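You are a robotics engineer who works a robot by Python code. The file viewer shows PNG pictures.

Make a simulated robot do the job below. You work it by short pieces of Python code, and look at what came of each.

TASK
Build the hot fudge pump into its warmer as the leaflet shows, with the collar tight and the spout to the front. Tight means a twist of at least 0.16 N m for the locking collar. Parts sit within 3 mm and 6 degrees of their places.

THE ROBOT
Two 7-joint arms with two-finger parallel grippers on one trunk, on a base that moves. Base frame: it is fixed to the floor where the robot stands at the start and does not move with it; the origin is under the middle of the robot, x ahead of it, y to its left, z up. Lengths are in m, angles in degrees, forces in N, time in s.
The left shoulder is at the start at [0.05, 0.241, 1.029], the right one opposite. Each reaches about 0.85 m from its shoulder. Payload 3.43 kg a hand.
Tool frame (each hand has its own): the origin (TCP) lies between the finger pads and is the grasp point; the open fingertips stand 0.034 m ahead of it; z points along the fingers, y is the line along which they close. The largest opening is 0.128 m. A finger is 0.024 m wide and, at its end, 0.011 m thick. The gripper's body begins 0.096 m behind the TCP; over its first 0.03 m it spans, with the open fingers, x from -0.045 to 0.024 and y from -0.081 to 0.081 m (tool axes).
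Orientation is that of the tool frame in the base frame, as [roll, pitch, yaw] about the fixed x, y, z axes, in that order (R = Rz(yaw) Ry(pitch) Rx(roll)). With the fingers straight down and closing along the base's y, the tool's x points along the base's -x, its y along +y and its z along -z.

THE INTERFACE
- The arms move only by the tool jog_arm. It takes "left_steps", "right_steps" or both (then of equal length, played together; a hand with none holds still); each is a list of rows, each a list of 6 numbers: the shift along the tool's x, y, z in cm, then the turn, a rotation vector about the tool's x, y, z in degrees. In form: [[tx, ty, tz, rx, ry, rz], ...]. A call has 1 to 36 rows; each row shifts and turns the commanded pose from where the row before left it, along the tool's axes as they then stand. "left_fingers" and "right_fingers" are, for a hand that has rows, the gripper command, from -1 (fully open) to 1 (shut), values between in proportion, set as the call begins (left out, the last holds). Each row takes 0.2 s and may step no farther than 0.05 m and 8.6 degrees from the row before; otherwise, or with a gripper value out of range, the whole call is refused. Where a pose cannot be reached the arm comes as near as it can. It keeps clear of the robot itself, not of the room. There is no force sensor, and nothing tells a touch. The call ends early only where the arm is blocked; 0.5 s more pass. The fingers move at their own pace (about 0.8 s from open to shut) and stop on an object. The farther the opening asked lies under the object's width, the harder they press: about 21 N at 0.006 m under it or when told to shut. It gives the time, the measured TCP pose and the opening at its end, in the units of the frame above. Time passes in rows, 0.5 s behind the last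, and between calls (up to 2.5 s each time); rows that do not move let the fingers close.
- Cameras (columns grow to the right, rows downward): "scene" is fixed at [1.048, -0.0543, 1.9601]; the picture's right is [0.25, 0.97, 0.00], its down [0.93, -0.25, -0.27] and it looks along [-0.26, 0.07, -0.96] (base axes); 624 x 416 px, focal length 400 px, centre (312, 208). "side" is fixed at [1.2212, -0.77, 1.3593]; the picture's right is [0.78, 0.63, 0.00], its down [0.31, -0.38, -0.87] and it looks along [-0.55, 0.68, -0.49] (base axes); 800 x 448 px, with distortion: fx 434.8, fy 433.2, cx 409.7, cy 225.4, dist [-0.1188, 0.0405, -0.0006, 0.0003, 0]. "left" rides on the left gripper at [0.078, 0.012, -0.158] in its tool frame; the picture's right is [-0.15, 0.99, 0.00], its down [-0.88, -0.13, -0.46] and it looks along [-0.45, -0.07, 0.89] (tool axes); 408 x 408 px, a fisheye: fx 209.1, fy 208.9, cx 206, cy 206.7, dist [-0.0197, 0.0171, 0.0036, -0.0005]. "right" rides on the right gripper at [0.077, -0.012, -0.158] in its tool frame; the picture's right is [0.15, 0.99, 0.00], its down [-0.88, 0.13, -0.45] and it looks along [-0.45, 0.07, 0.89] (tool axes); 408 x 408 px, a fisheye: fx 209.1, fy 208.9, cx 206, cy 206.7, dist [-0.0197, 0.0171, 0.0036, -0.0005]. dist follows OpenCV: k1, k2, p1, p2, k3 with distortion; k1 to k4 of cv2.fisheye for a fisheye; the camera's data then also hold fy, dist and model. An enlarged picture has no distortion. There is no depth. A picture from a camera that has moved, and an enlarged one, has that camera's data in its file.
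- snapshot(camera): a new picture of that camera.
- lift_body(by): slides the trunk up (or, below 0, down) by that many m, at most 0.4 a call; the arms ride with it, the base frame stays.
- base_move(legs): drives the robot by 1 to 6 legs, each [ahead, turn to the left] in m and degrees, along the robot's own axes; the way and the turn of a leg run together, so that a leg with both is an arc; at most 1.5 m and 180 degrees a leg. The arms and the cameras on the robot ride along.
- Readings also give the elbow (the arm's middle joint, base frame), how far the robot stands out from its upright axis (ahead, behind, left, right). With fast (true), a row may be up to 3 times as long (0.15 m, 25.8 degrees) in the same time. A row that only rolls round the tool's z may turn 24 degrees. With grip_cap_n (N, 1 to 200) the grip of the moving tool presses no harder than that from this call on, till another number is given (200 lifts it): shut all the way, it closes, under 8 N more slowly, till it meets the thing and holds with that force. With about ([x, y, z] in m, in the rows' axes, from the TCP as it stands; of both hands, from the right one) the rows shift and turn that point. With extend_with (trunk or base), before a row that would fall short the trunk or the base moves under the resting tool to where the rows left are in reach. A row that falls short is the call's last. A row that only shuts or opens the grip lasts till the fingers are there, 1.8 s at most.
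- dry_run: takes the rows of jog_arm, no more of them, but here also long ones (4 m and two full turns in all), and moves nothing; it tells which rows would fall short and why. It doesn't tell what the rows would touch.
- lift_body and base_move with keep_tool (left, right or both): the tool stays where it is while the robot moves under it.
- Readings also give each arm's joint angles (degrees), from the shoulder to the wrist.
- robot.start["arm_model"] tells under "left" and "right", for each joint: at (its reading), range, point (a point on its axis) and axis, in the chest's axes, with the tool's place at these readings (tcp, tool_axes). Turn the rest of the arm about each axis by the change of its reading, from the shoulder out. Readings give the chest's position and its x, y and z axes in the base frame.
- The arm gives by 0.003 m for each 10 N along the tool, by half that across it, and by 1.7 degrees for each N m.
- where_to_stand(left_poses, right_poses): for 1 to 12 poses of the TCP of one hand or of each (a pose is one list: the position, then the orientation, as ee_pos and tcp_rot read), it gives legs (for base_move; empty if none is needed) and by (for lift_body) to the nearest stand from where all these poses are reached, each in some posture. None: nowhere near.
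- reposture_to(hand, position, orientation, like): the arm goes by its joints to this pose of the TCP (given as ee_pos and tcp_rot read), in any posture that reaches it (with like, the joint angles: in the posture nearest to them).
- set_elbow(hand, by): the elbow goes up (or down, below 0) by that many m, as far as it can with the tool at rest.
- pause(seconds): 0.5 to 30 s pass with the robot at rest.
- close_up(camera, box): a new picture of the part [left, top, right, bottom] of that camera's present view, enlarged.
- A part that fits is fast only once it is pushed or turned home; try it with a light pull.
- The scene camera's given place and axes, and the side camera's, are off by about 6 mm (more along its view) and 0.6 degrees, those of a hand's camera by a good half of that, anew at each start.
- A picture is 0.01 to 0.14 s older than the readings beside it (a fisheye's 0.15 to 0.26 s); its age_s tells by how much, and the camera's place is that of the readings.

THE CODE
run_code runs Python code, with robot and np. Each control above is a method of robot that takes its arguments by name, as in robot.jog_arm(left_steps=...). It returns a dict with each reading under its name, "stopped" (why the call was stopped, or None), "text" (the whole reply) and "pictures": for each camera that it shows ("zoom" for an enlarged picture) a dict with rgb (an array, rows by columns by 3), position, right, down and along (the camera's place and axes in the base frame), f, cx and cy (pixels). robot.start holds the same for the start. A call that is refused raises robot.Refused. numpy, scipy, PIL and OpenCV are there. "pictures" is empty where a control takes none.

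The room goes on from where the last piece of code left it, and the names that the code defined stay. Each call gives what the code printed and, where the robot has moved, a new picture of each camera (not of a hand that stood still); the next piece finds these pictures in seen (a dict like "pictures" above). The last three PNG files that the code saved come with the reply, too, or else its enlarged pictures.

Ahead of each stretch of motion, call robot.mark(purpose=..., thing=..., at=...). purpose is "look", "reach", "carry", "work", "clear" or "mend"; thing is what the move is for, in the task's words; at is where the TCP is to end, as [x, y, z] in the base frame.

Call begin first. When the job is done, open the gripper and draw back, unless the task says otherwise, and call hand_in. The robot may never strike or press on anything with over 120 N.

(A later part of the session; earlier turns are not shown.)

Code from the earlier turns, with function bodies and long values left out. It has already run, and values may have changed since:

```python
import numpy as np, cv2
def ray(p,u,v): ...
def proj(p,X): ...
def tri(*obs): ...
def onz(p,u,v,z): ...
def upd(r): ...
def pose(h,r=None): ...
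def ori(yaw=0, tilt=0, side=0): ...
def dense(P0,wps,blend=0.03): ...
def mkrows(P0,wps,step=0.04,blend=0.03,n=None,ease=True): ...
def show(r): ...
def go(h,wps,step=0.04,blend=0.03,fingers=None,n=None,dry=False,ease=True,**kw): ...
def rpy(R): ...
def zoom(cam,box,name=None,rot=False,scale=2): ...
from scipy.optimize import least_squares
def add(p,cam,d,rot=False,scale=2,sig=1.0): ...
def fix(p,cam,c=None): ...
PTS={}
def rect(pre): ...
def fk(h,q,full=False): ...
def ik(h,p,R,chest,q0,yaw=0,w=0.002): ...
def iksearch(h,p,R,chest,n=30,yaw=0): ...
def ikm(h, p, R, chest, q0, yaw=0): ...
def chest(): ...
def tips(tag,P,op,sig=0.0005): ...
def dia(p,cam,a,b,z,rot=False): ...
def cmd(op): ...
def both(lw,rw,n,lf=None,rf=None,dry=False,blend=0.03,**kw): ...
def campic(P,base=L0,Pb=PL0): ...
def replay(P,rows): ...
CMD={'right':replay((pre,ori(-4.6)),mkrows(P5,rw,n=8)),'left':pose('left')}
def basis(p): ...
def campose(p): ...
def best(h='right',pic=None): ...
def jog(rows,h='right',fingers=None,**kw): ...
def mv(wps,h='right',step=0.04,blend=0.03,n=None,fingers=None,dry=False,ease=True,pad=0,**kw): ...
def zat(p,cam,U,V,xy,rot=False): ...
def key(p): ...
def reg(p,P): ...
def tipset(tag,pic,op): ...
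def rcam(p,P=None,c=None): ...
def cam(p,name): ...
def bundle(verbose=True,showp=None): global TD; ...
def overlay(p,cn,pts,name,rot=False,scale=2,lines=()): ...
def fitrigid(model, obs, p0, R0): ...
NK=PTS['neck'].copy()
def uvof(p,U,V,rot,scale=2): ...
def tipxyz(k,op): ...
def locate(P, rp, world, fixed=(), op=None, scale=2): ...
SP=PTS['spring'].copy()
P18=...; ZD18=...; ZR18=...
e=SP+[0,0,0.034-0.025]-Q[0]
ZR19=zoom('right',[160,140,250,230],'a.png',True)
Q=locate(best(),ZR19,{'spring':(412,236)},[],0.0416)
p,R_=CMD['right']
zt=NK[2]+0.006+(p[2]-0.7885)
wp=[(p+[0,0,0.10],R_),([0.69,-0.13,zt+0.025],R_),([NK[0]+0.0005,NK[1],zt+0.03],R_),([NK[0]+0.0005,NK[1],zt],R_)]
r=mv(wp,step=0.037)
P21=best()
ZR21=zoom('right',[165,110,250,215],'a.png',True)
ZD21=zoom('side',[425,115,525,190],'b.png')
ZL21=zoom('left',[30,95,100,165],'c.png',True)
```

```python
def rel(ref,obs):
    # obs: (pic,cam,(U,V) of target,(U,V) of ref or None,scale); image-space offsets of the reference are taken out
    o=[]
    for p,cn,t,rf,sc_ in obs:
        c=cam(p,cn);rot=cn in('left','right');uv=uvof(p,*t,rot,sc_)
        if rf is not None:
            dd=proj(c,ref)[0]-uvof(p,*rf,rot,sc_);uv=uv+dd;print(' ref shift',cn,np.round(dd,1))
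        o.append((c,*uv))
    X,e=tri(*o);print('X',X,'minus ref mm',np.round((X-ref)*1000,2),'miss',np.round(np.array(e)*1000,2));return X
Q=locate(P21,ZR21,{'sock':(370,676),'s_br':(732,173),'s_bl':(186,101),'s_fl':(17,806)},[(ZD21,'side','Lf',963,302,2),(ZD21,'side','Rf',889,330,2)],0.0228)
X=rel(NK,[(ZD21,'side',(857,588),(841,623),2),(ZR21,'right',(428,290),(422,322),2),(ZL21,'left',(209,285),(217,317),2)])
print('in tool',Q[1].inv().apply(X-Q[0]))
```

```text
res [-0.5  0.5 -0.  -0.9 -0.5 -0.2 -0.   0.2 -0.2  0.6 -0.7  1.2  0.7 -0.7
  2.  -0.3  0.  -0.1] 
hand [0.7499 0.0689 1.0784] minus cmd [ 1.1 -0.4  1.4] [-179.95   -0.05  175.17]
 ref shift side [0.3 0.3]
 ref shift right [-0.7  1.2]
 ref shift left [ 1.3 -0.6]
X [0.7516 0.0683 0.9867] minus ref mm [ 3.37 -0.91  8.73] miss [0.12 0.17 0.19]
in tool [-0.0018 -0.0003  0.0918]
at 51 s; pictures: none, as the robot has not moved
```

```python
p,R_=CMD['right']
e=np.array([-0.0031,0.0009,0])
r=mv([(p+e+[0,0,-0.004],R_),(p+e+[0,0,-0.018],R_)],n=4,blend=0.002,ease=False)
ZD22=zoom('side',[425,115,525,190],'b.png',scale=1)
ZR22=zoom('right',[165,110,250,215],'a.png',True)
```

```text
stopped None t 51.7 open 0.0228 q [117.9, -4.8, -106.2, 69.6, -57.4, 84.1, -107.2]
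 cmd [0.7456 0.0702 1.059 ] best [0.7461 0.0703 1.0597] diff mm [0.5 0.1 0.7] rot diff [-0.02 -0.05  0.  ] rpy [-179.99    0.05  175.25]
at 52 s; pictures: scene, right, side, b.png, a.png
```

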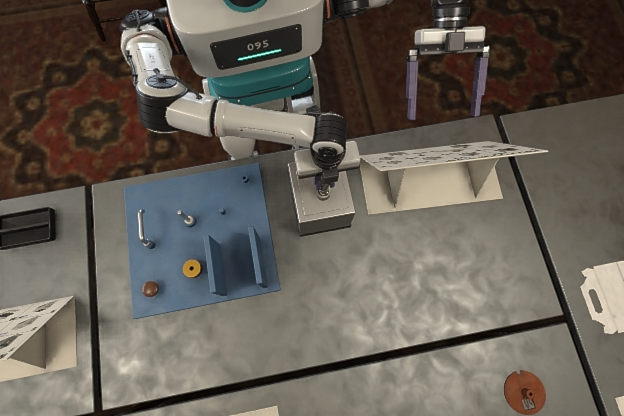

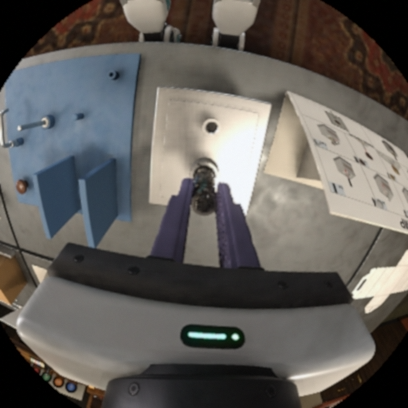

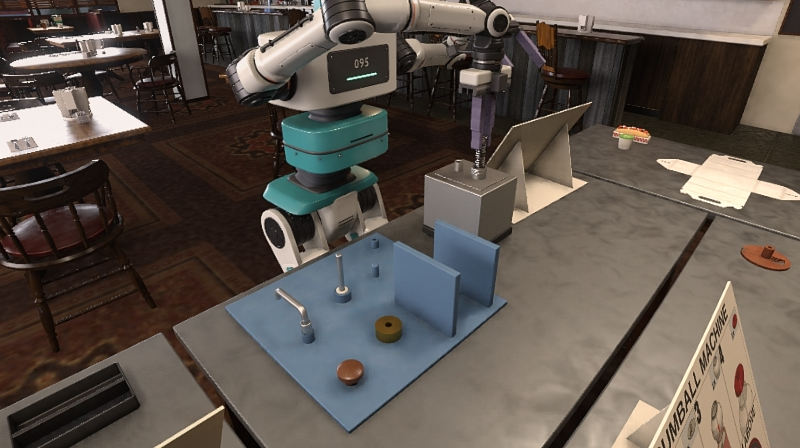

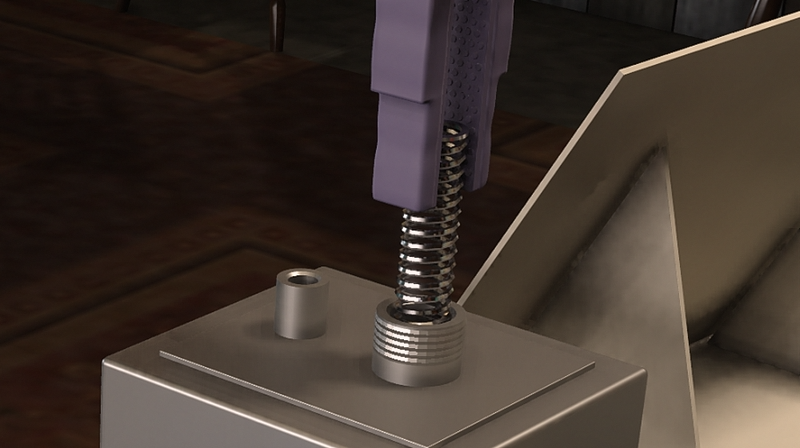

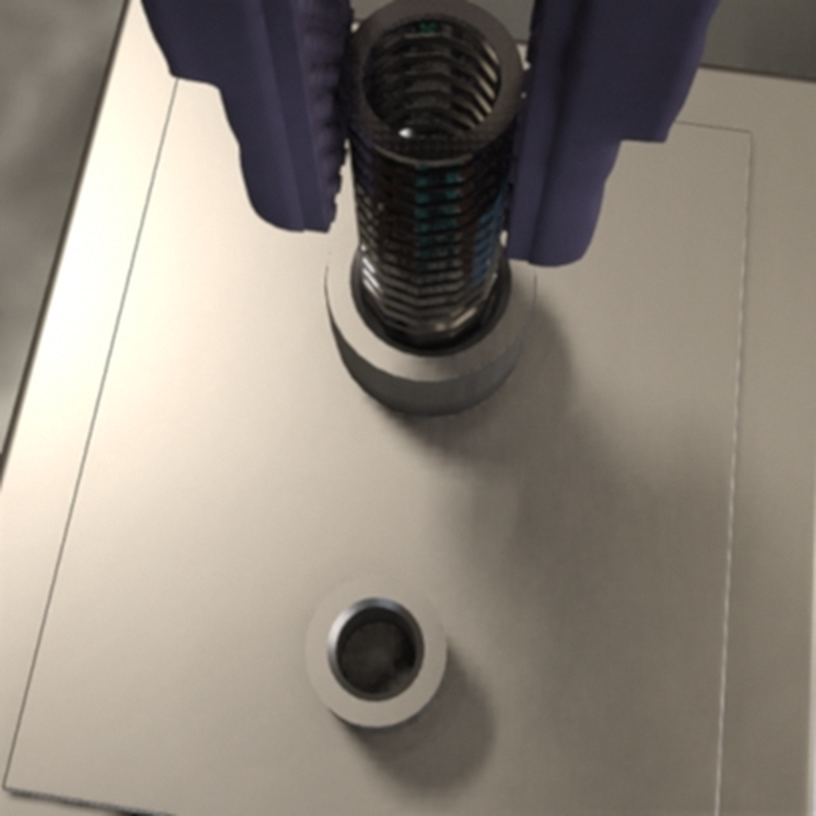

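```python
p,R_=CMD['right']
r=mv([([p[0]+0.0003,p[1],1.0130],R_)],n=5)
ZD22=zoom('side',[425,115,525,190],'b.png',scale=1)
robot.mark(purpose='clear',thing='spring',at=[float(x) for x in CMD['right'][0]])
r=jog([[0]*6],fingers=cmd(0.034))
ZR22=zoom('right',[165,140,250,225],'a.png',True)
```

```text
stopped None t 53.2 open 0.0228 q [114.0, -4.4, -108.6, 73.2, -60.6, 79.0, -105.1]
 cmd [0.7459 0.0702 1.013 ] best [0.7453 0.0695 1.0131] diff mm [-0.6 -0.7  0.1] rot diff [ 0.06 -0.01 -0.04] rpy [179.94   0.01 175.21]
stopped None t 53.9 open 0.0338 q [114.0, -4.5, -108.6, 73.1, -60.6, 79.1, -105.1]
 cmd [0.7459 0.0702 1.013 ] best [0.7453 0.0696 1.0129] diff mm [-0.6 -0.6 -0.1] rot diff [ 0.01  0.06 -0.1 ] rpy [180.    -0.06 175.15]
at 54 s; pictures: scene, right, side, b.png, a.png
```

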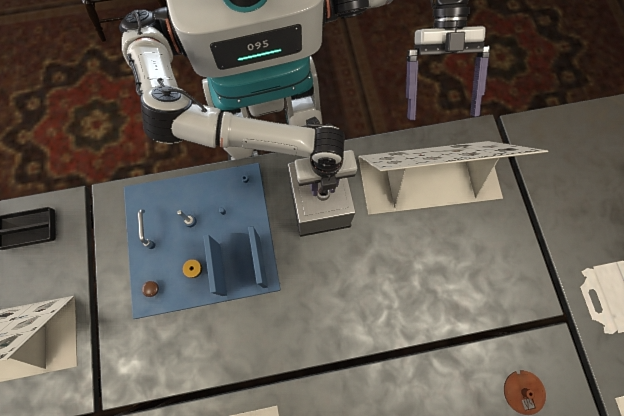

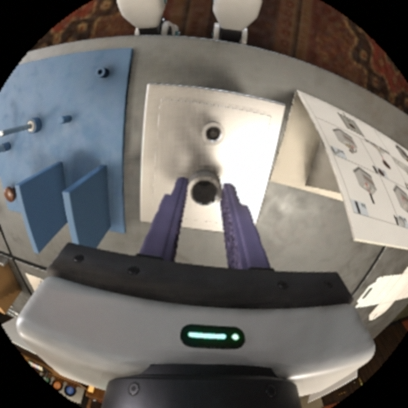

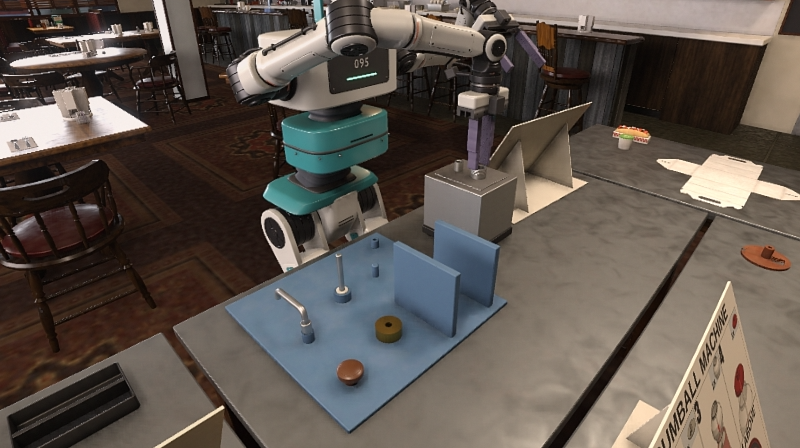

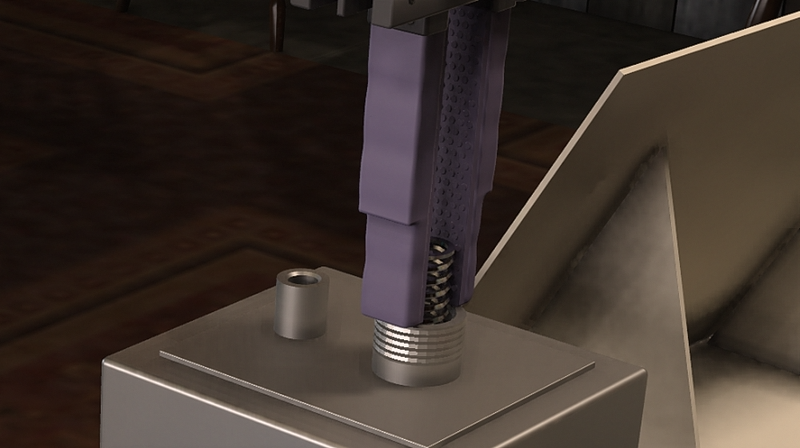

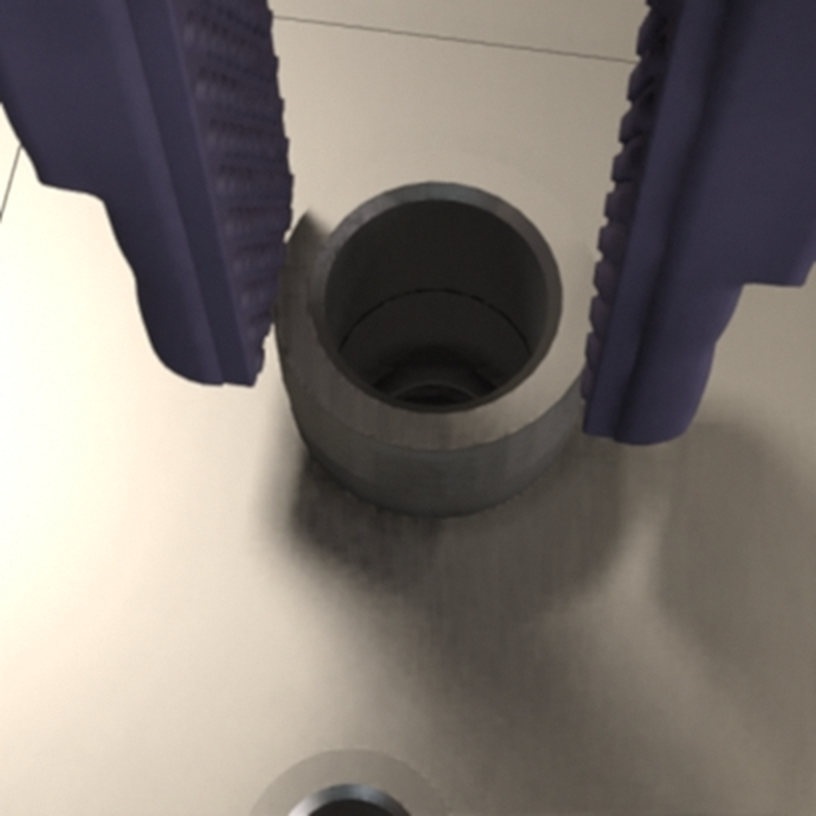

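```python
Q=locate(best(),ZR22,{'neck':(436,296)},[],0.0338)
o,dd=ray(cam(ZR22,'right'),*uvof(ZR22,436,365,True));print('spring top',o+dd*(NK[0]+0.0113-o[0])/dd[0])
p,R_=CMD['right'];RD=PTS['rod'].copy()
wp=[(p+[0,0,0.03],R_),([0.70,-0.12,1.04],R_),([RD[0],RD[1],1.0],R_),([RD[0],RD[1],0.938],R_)]
if mv(wp,dry=True):
    robot.mark(purpose='reach',thing='plunger',at=[float(RD[0]),float(RD[1]),0.902])
    r=mv(wp,step=0.04)
    P23=best()
    ZR23=zoom('right',[160,125,250,215],'a.png',True)
    ZD23=zoom('side',[275,215,405,310],'b.png')
```

```text
res [-0.1  0.2  0.6 -0.1  0.2 -0.  -0.  -0. ] 
hand [0.7458 0.0694 1.0131] minus cmd [-0.1 -0.7  0.1] [180.    -0.06 175.15]
spring top [0.7595 0.0696 0.9275]
14 every row is in reach
stopped None t 57.3 open 0.0338 q [119.9, 67.0, -125.8, 120.4, -84.1, 77.7, -126.7]
 cmd [ 0.675  -0.3162  0.938 ] best [ 0.674  -0.3168  0.9365] diff mm [-1.  -0.6 -1.5] rot diff [ 0.03  0.1  -0.11] rpy [179.98  -0.1  175.14]
at 57 s; pictures: scene, right, side, a.png, b.png
```

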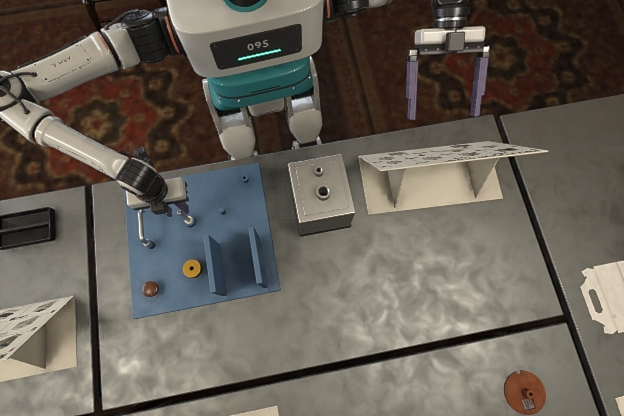

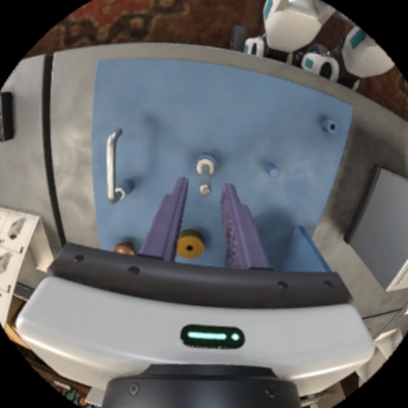

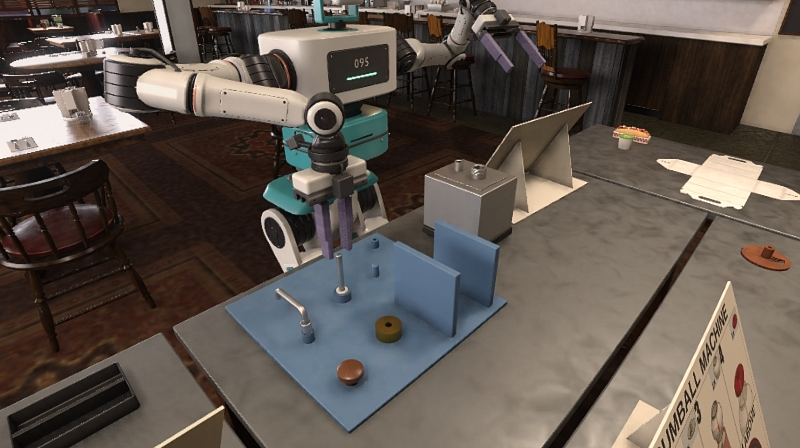

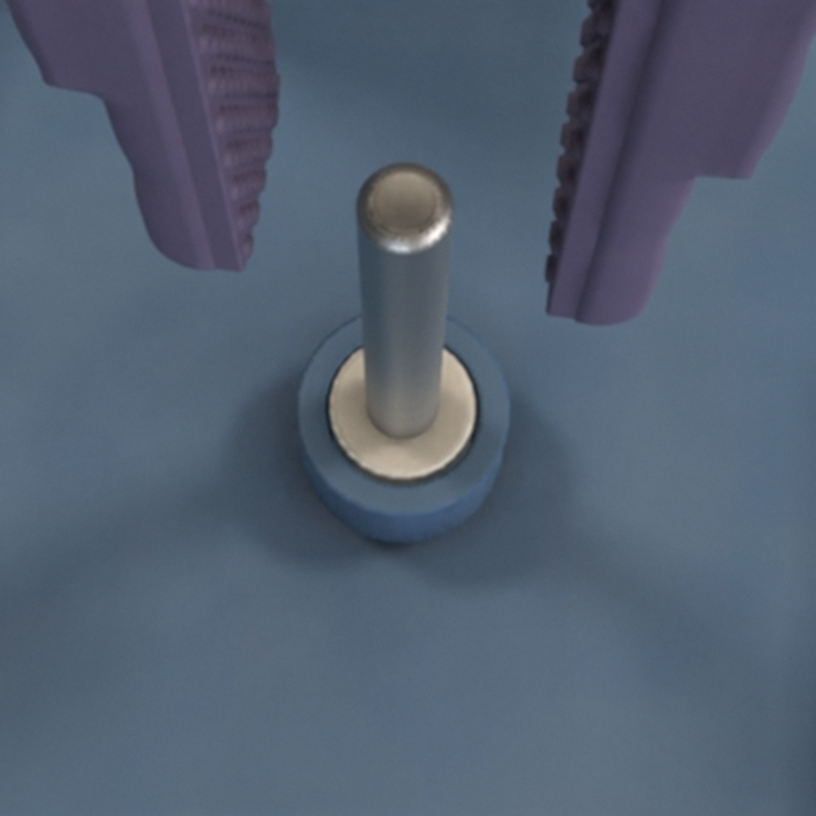

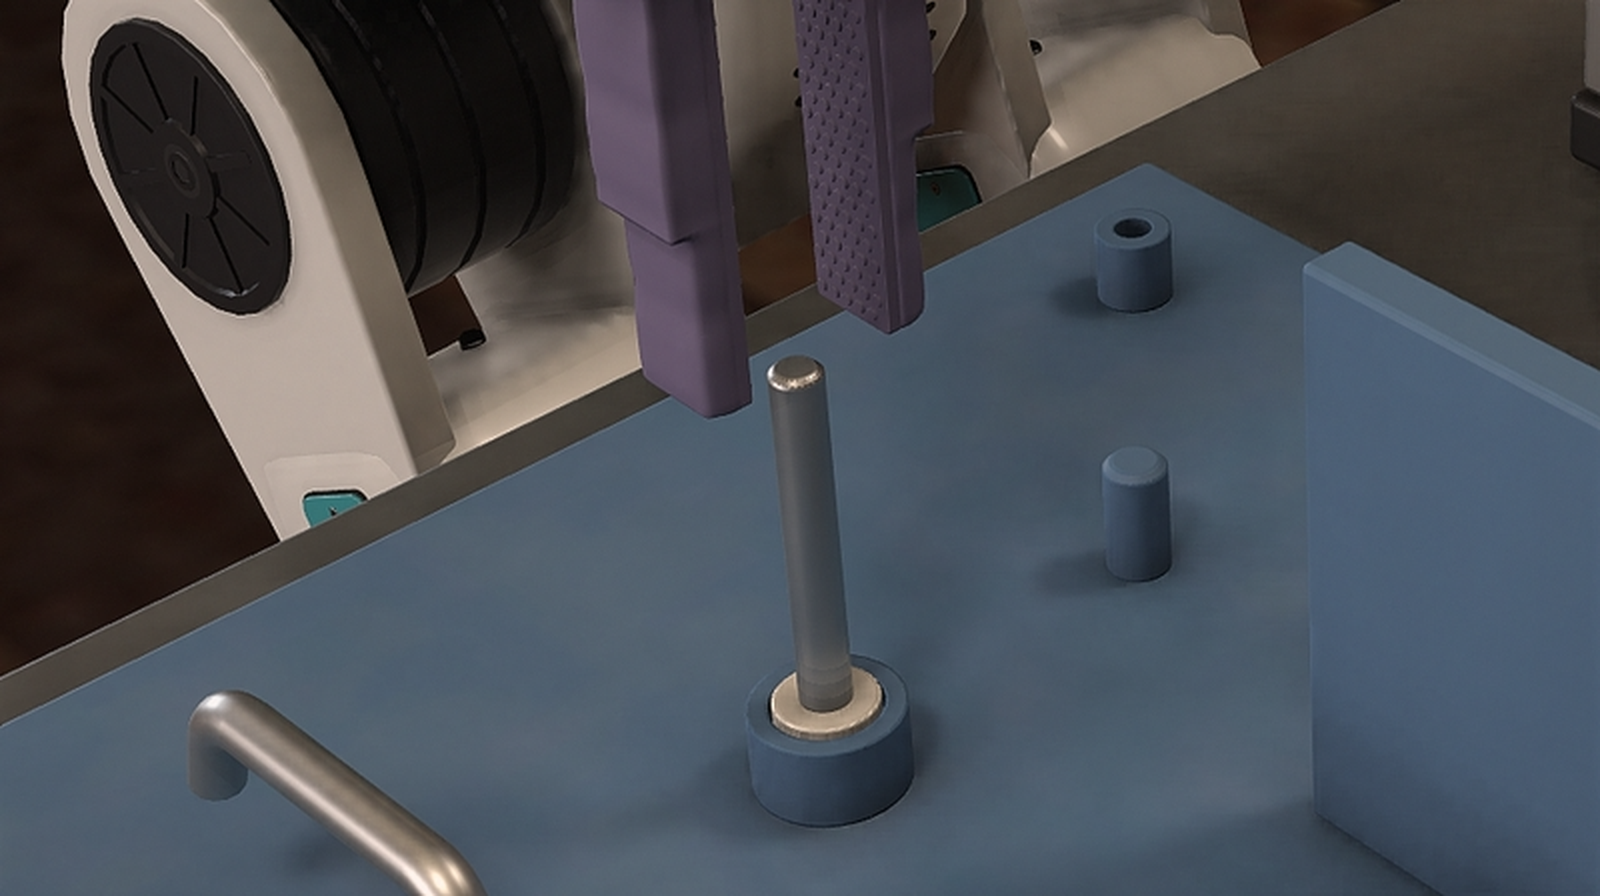

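```python
Q=locate(P23,ZR23,{'rod':(405,201),'pist':(402,408)},[(ZD23,'side','Lf',889,335,2),(ZD23,'side','Ln',818,289,2),(ZD23,'side','Rf',750,403,2)],0.0338)
e=RD+[0,0,0.034-0.032]-Q[0];print(e*1000)
p,R_=CMD['right']
r=mv([(p+e,R_)],n=4)
ZR24=zoom('right',[165,140,245,230],'a.png',True)
ZR24s=zoom('right',[85,115,155,215],'b.png',True)
```

```text
res [ 0.  -1.8 -0.4  1.8 -0.5 -0.5  0.4  1.1 -0.5 -0.1 -0.9  0.2 -0.5 -0.
 -0.4  0. ] 
hand [ 0.6732 -0.3167  0.936 ] minus cmd [-1.8 -0.5 -2. ] [179.98  -0.07 175.15]
[  1.7945   0.4894 -37.7504]
stopped None t 58.4 open 0.0338 q [112.6, 66.4, -124.6, 119.3, -88.8, 73.8, -125.7]
 cmd [ 0.6768 -0.3157  0.9002] best [ 0.6767 -0.3157  0.9003] diff mm [-0.1  0.   0. ] rot diff [ 0.01  0.07 -0.11] rpy [180.    -0.07 175.14]
at 58 s; pictures: scene, right, side, a.png, b.png
```

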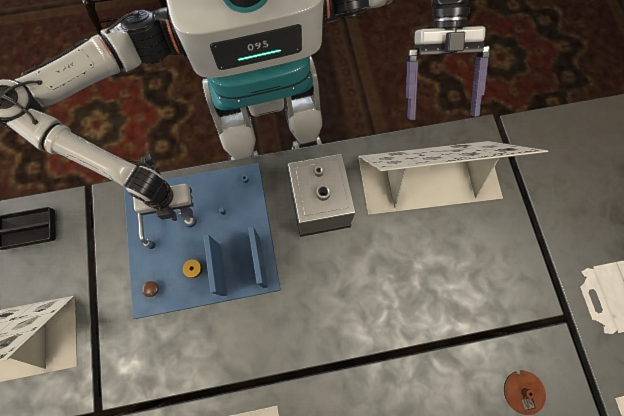

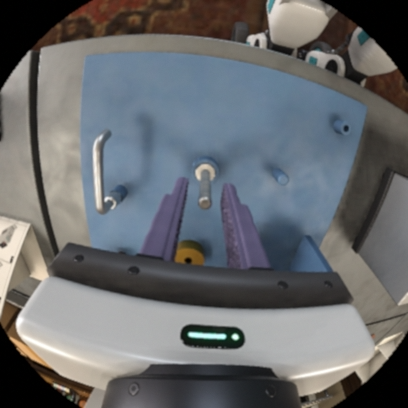

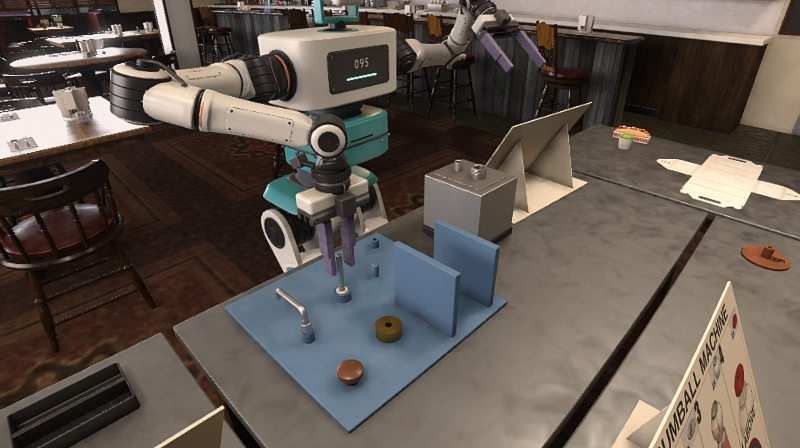

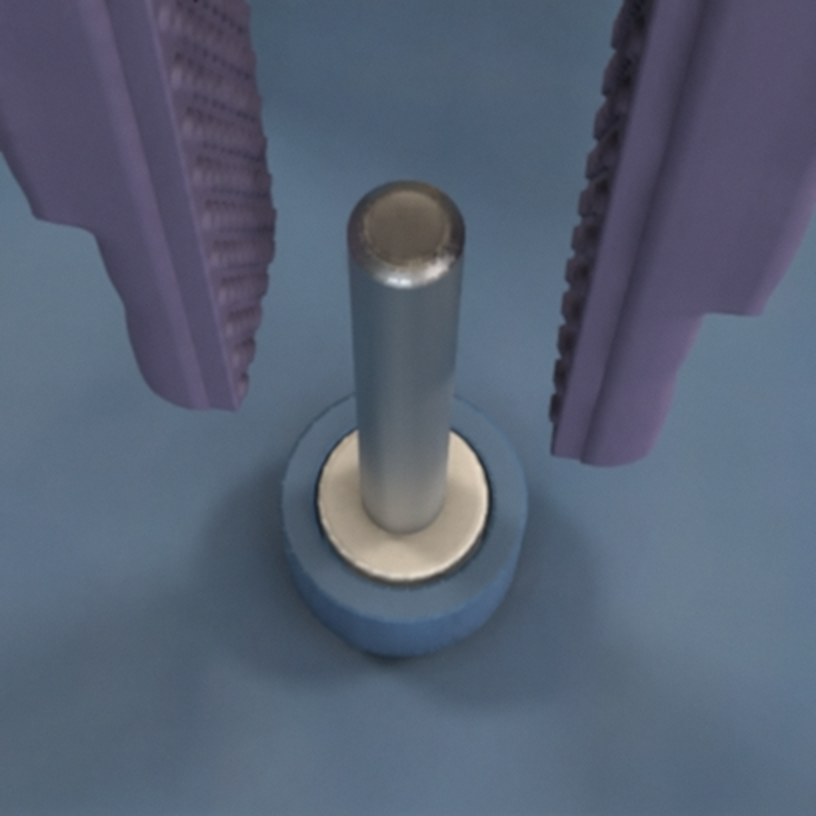

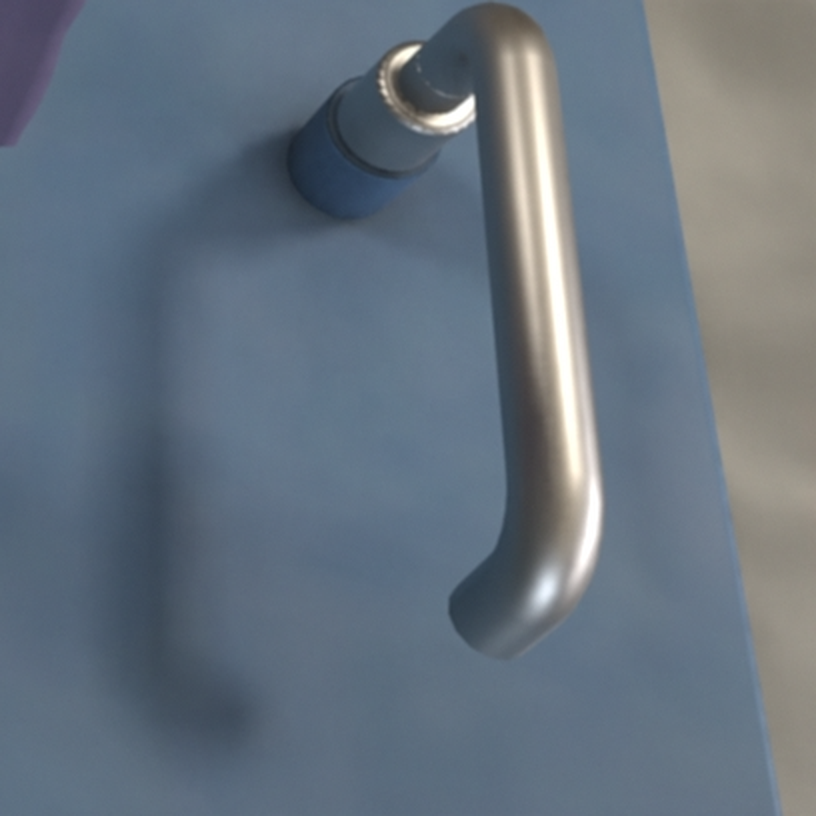

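```python
Q24=locate(best(),ZR24,{'rod':(406,226),'pist':(403,498)},[],0.0338)
print('rod in tool',Q24[1].inv().apply(RD-Q24[0]))
r=jog([[0]*6],fingers=1,grip_cap_n=200)
p,R_=CMD['right']
zt=NK[2]+0.006+(p[2]-0.7885)
wp=[(p+[0,0,0.11],R_),([0.685,-0.2,zt+0.015],R_),([NK[0]-0.001,NK[1],zt+0.025],R_),([NK[0]-0.001,NK[1],zt],R_)]
if 0.008<r['right_opening']<0.014 and mv(wp,dry=True):
    robot.mark(purpose='carry',thing='plunger',at=[float(NK[0]),float(NK[1]),1.04])
    r=mv([(p+[0,0,0.035],R_)],n=3)
    ZD25=zoom('side',[275,195,405,310],'c.png',scale=1)
    if r['stopped'] is None and r['right_opening']>0.008:
        r=mv(wp,step=0.04)
        P26=best()
        ZR26=zoom('right',[165,110,250,200],'a.png',True)
        ZD26=zoom('side',[425,115,525,190],'b.png')
        ZL26=zoom('left',[30,95,100,165],'c.png',True)
```

```text
res [-0.1 -1.3 -0.1  1.4 -0.6 -0.8 -0.9 -0.  -0.4  0. ] 
hand [ 0.6762 -0.3164  0.8994] minus cmd [-0.6 -0.8 -0.8] [180.    -0.04 175.14]
rod in tool [0.0012 0.0002 0.0031]
stopped None t 59.2 open 0.0108 q [112.6, 66.4, -124.6, 119.3, -88.8, 73.8, -125.7]
 cmd [ 0.6768 -0.3157  0.9002] best [ 0.6768 -0.3157  0.9004] diff mm [-0.  -0.   0.1] rot diff [-0.    0.01 -0.11] rpy [-180.     -0.01  175.14]
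16 every row is in reach
stopped None t 60.2 open 0.0108 q [116.2, 67.5, -121.6, 120.4, -85.0, 79.1, -126.1]
 cmd [ 0.6768 -0.3157  0.9352] best [ 0.6739 -0.3147  0.9344] diff mm [-2.9  1.  -0.8] rot diff [ 0.04  0.1  -0.1 ] rpy [179.97  -0.1  175.15]
stopped None t 63.6 open 0.0108 q [119.7, -4.5, -103.0, 67.0, -56.9, 88.8, -108.1]
 cmd [0.7472 0.0693 1.0957] best [0.7469 0.0668 1.0949] diff mm [-0.3 -2.5 -0.8] rot diff [ 0.03  0.02 -0.16] rpy [179.97  -0.02 175.09]
at 64 s; pictures: scene, right, side, a.png, b.png, c.png
```

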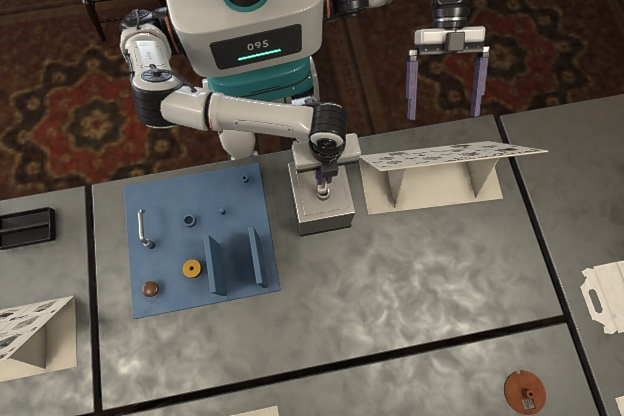

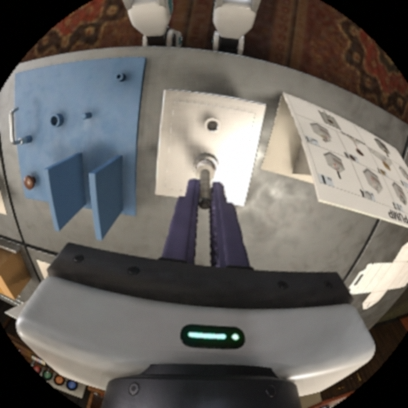

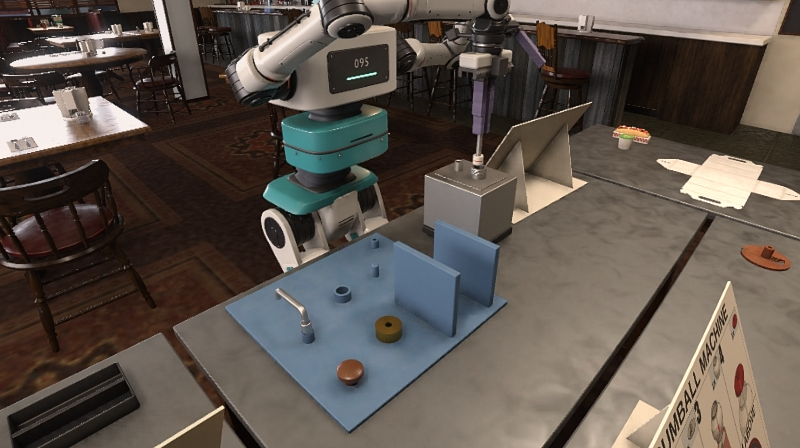

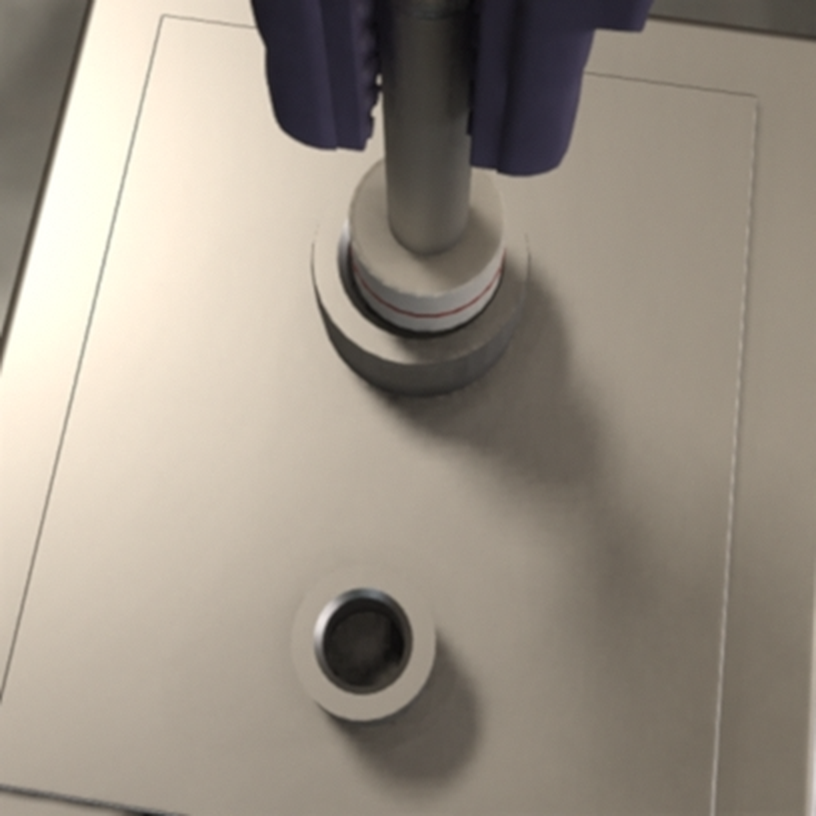

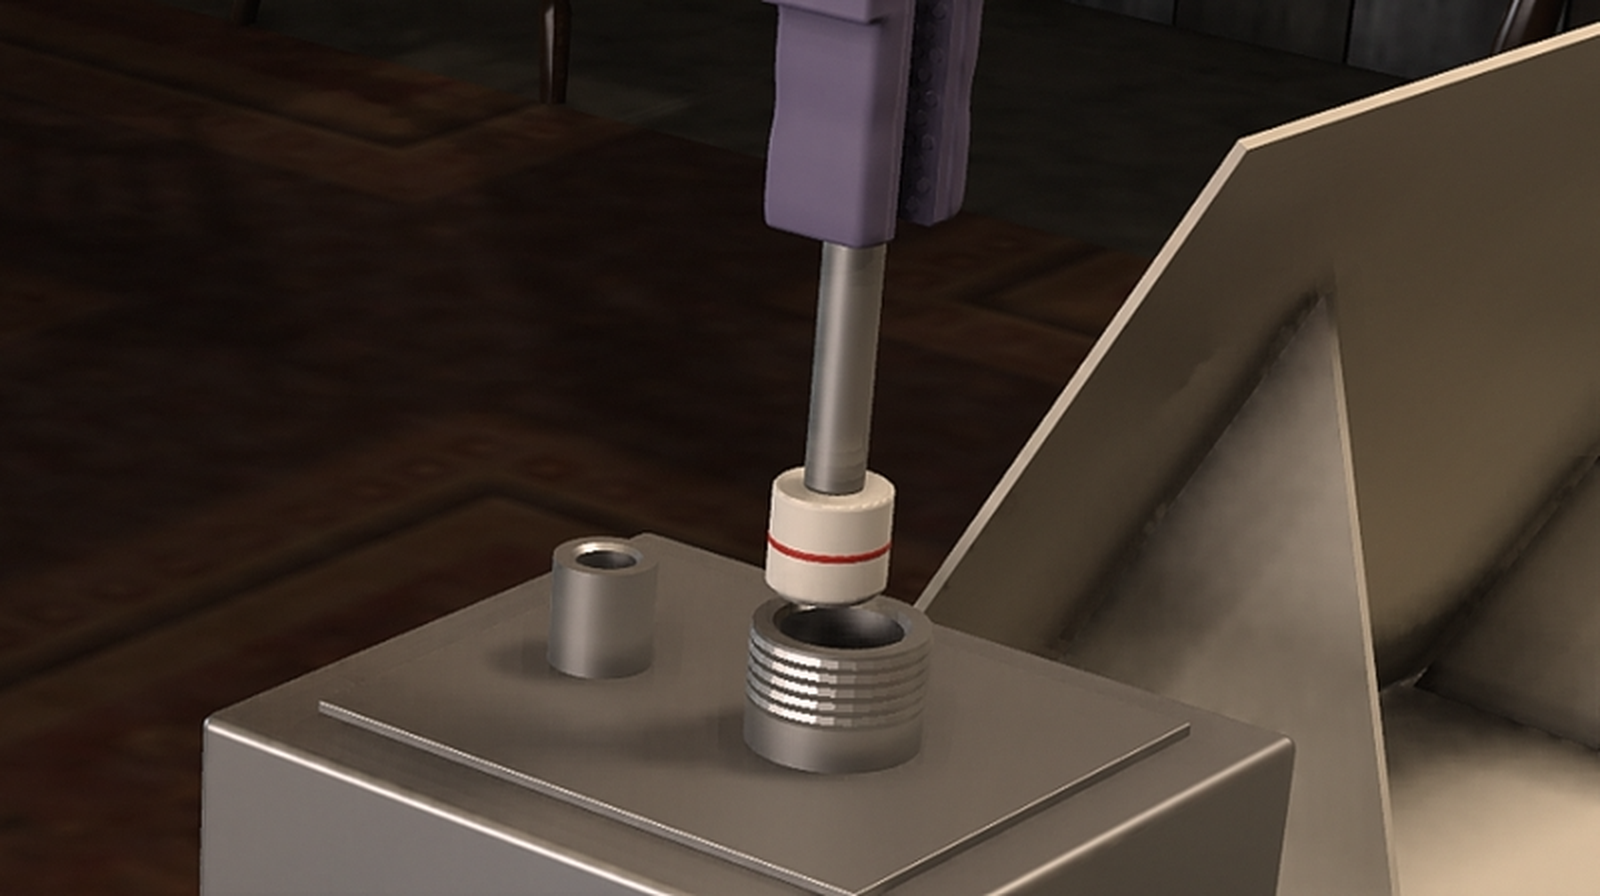

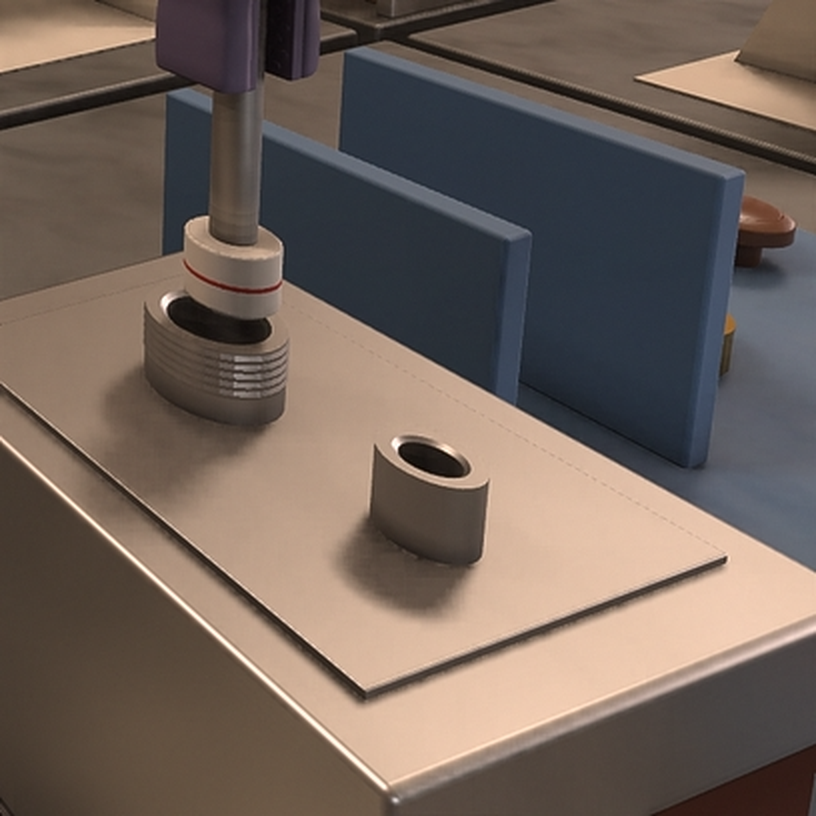

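```python
def circ(obs,c0_,r0,fixr=False,fixz=False):
    # obs: (pic,cam,[(U,V)...],scale); horizontal circle
    rays=[]
    for p,cn,pts_,sc_ in obs:
        c=cam(p,cn)
        for U,V in pts_:rays.append(ray(c,*uvof(p,U,V,cn in('left','right'),sc_)))
    th=np.linspace(0,2*np.pi,1441)
    def f(x):
        C=x[:3]+x[3]*np.stack([np.cos(th),np.sin(th),0*th],1);out=[]
        for o,d_ in rays:
            w=C-o;dist=np.linalg.norm(w-np.outer(w@d_,d_),axis=1).min()
            h=o+d_*(x[2]-o[2])/d_[2];out.append(1000*dist*np.sign(np.linalg.norm(h[:2]-x[:2])-x[3]))
        return np.r_[out,(x[3]-r0)*(1e4 if fixr else 10),(x[2]-c0_[2])*(1e4 if fixz else 1)]
    s=least_squares(f,np.r_[c0_,r0],x_scale=.001,diff_step=1e-4)
    print('circle',s.x[:3],'r',round(s.x[3]*1000,2),'res',np.round(s.fun[:-2],2));return s.x[:3]
Q=locate(P26,ZR26,{'sock':(363,641),'s_br':(758,95),'s_bl':(162,15)},[(ZD26,'side','Lf',932,226,2),(ZD26,'side','Rf',893,238,2)],0.0108)
X=rel(NK,[(ZD26,'side',(834,488),(841,623),2),(ZR26,'right',(427,225),(420,262),2),(ZL26,'left',(234,236),(217,317),2)])
X2=circ([(ZD26,'side',[(768,540),(790,554),(829,560),(868,557),(890,547)],2),(ZR26,'right',[(356,272),(385,304),(428,316),(475,299),(500,268)],2),(ZL26,'left',[(184,265),(205,280),(245,291),(281,286)],2)],X-[0,0,.011],0.0122)
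print((X2-NK)*1000,'in tool',Q[1].inv().apply(X2-Q[0]))
```

```text
res [ 0.1  0.7  0.3 -0.2  0.2 -0.2  0.7 -0.3  0.4  0.7 -0.4  0.8  0.2  0.2
 -0.1  0. ] 
hand [0.7465 0.0675 1.0951] minus cmd [-0.7 -1.8 -0.6] [179.96  -0.02 175.1 ]
 ref shift side [0.3 0.3]
 ref shift right [0.4 3.5]
 ref shift left [ 1.5 -0.6]
X [0.7453 0.0675 1.0067] minus ref mm [-2.94 -1.78 28.81] miss [0.53 0.48 0.45]
circle [0.7452 0.0673 0.9961] r 12.07 res [ 0.59  0.44  0.17  0.05  0.11  0.49  0.14 -0.18 -0.57 -0.45 -0.08 -0.55
 -0.55  0.4 ]
[-3.0531 -1.9934 18.1591] in tool [ 0.0013 -0.0004  0.099 ]
at 64 s; pictures: none, as the robot has not moved
```

```python
p,R_=CMD['right']
r=mv([(p+[0.0029,0.0018,-0.0045],R_)],n=2)
ZR27=zoom('right',[175,130,240,195],'a.png',True)
ZD27=zoom('side',[445,140,515,185],'b.png',scale=1)
```

```text
stopped None t 64.2 open 0.0108 q [119.1, -5.3, -103.2, 65.8, -57.1, 88.7, -108.5]
 cmd [0.7501 0.0711 1.0912] best [0.7492 0.0706 1.0906] diff mm [-0.9 -0.5 -0.5] rot diff [ 0.03  0.09 -0.1 ] rpy [179.97  -0.09 175.15]
at 64 s; pictures: scene, right, side, a.png, b.png
```

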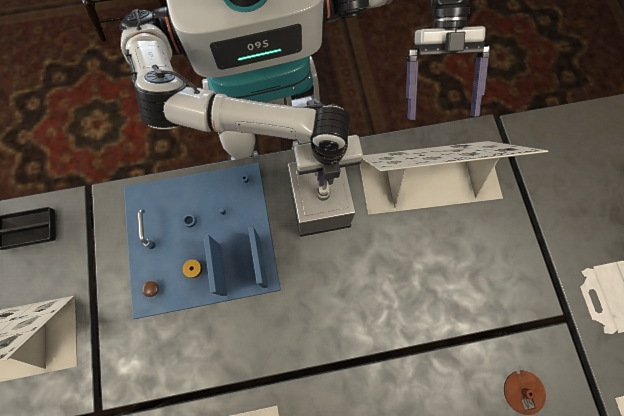

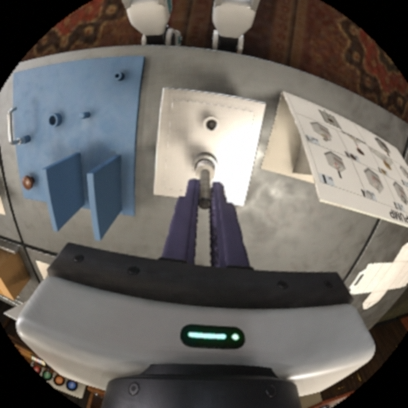

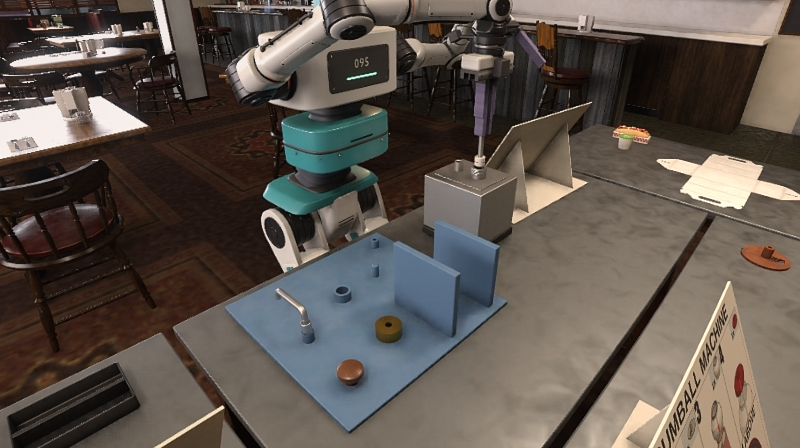

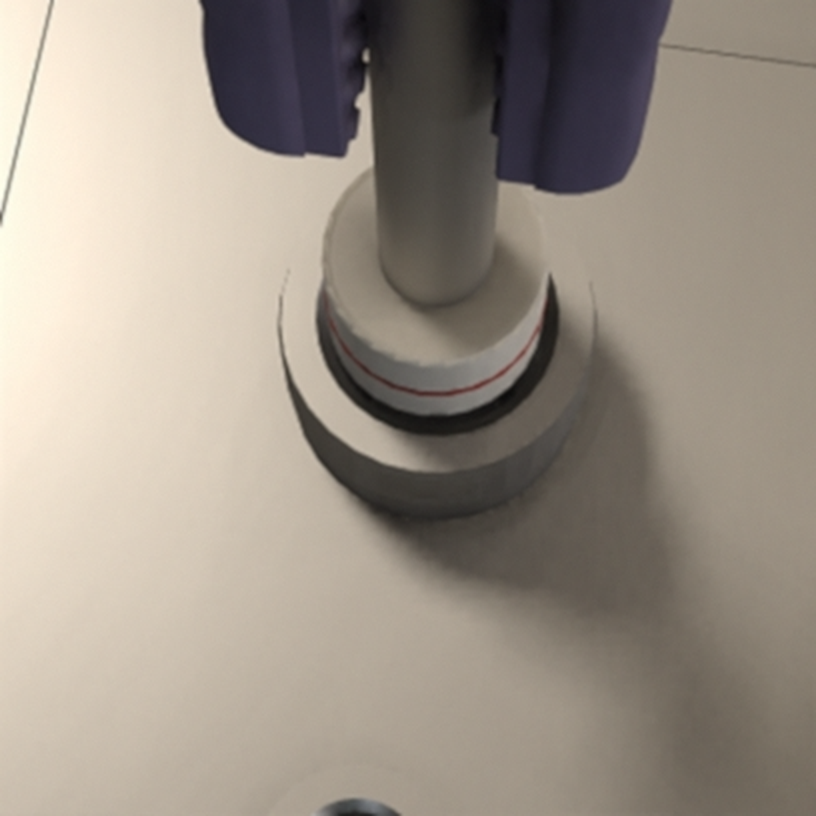

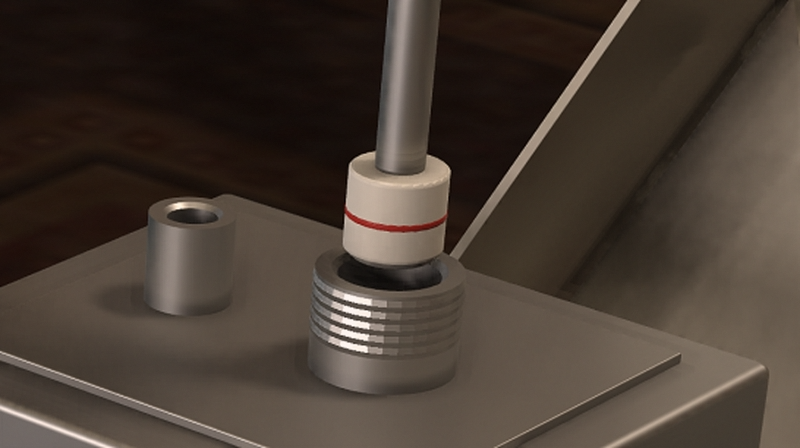

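```python
p,R_=CMD['right']
r=mv([(p+[-0.0004,-0.0006,-0.002],R_),(p+[-0.0004,-0.0006,-0.016],R_)],n=4,blend=0.001,ease=False)
ZD27=zoom('side',[445,125,515,185],'b.png',scale=1)
```

```text
stopped None t 65.4 open 0.0108 q [117.8, -5.1, -104.0, 67.3, -58.2, 87.1, -107.7]
 cmd [0.7497 0.0705 1.0752] best [0.7498 0.0712 1.0744] diff mm [ 0.1  0.8 -0.8] rot diff [-0.23  0.02 -0.16] rpy [-179.77   -0.    175.09]
at 65 s; pictures: scene, right, side, b.png
```

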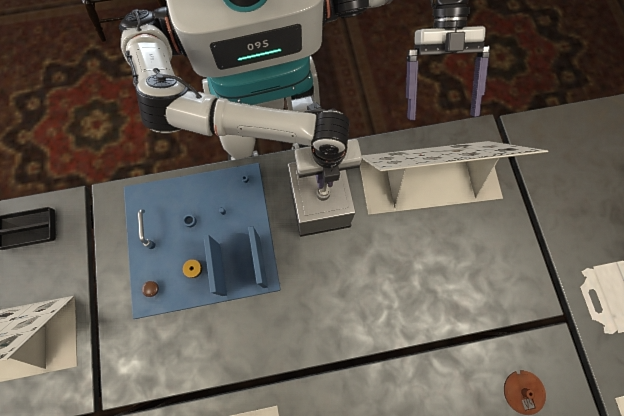

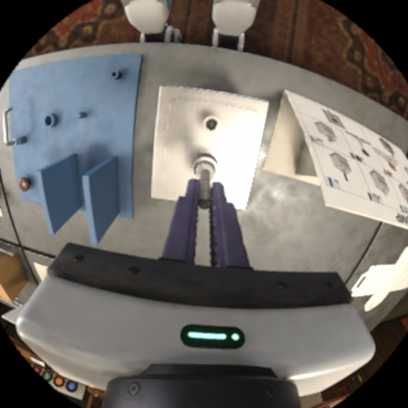

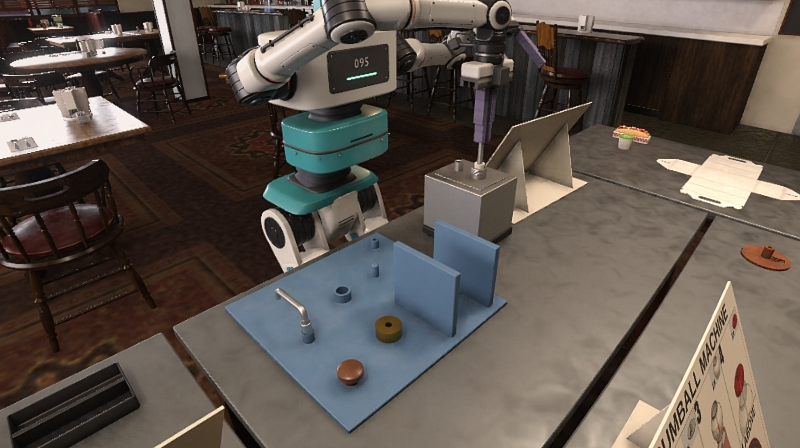

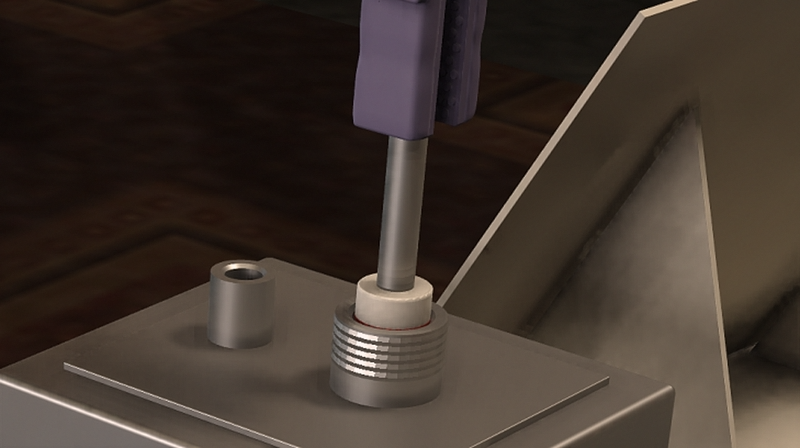

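```python
p,R_=CMD['right']
r=mv([([p[0]-0.0002,p[1]-0.0002,1.035],R_)],n=5)
ZD28=zoom('side',[445,115,515,185],'b.png',scale=1)
ZR28=zoom('right',[165,140,245,230],'a.png',True,scale=1)
```

```text
stopped None t 66.9 open 0.0108 q [114.8, -4.2, -105.6, 70.7, -60.6, 82.9, -106.1]
 cmd [0.7495 0.0703 1.035 ] best [0.7492 0.0703 1.0404] diff mm [-0.3  0.1  5.4] rot diff [ 0.19 -0.07 -0.2 ] rpy [179.81   0.05 175.04]
at 67 s; pictures: scene, right, side, b.png, a.png
```

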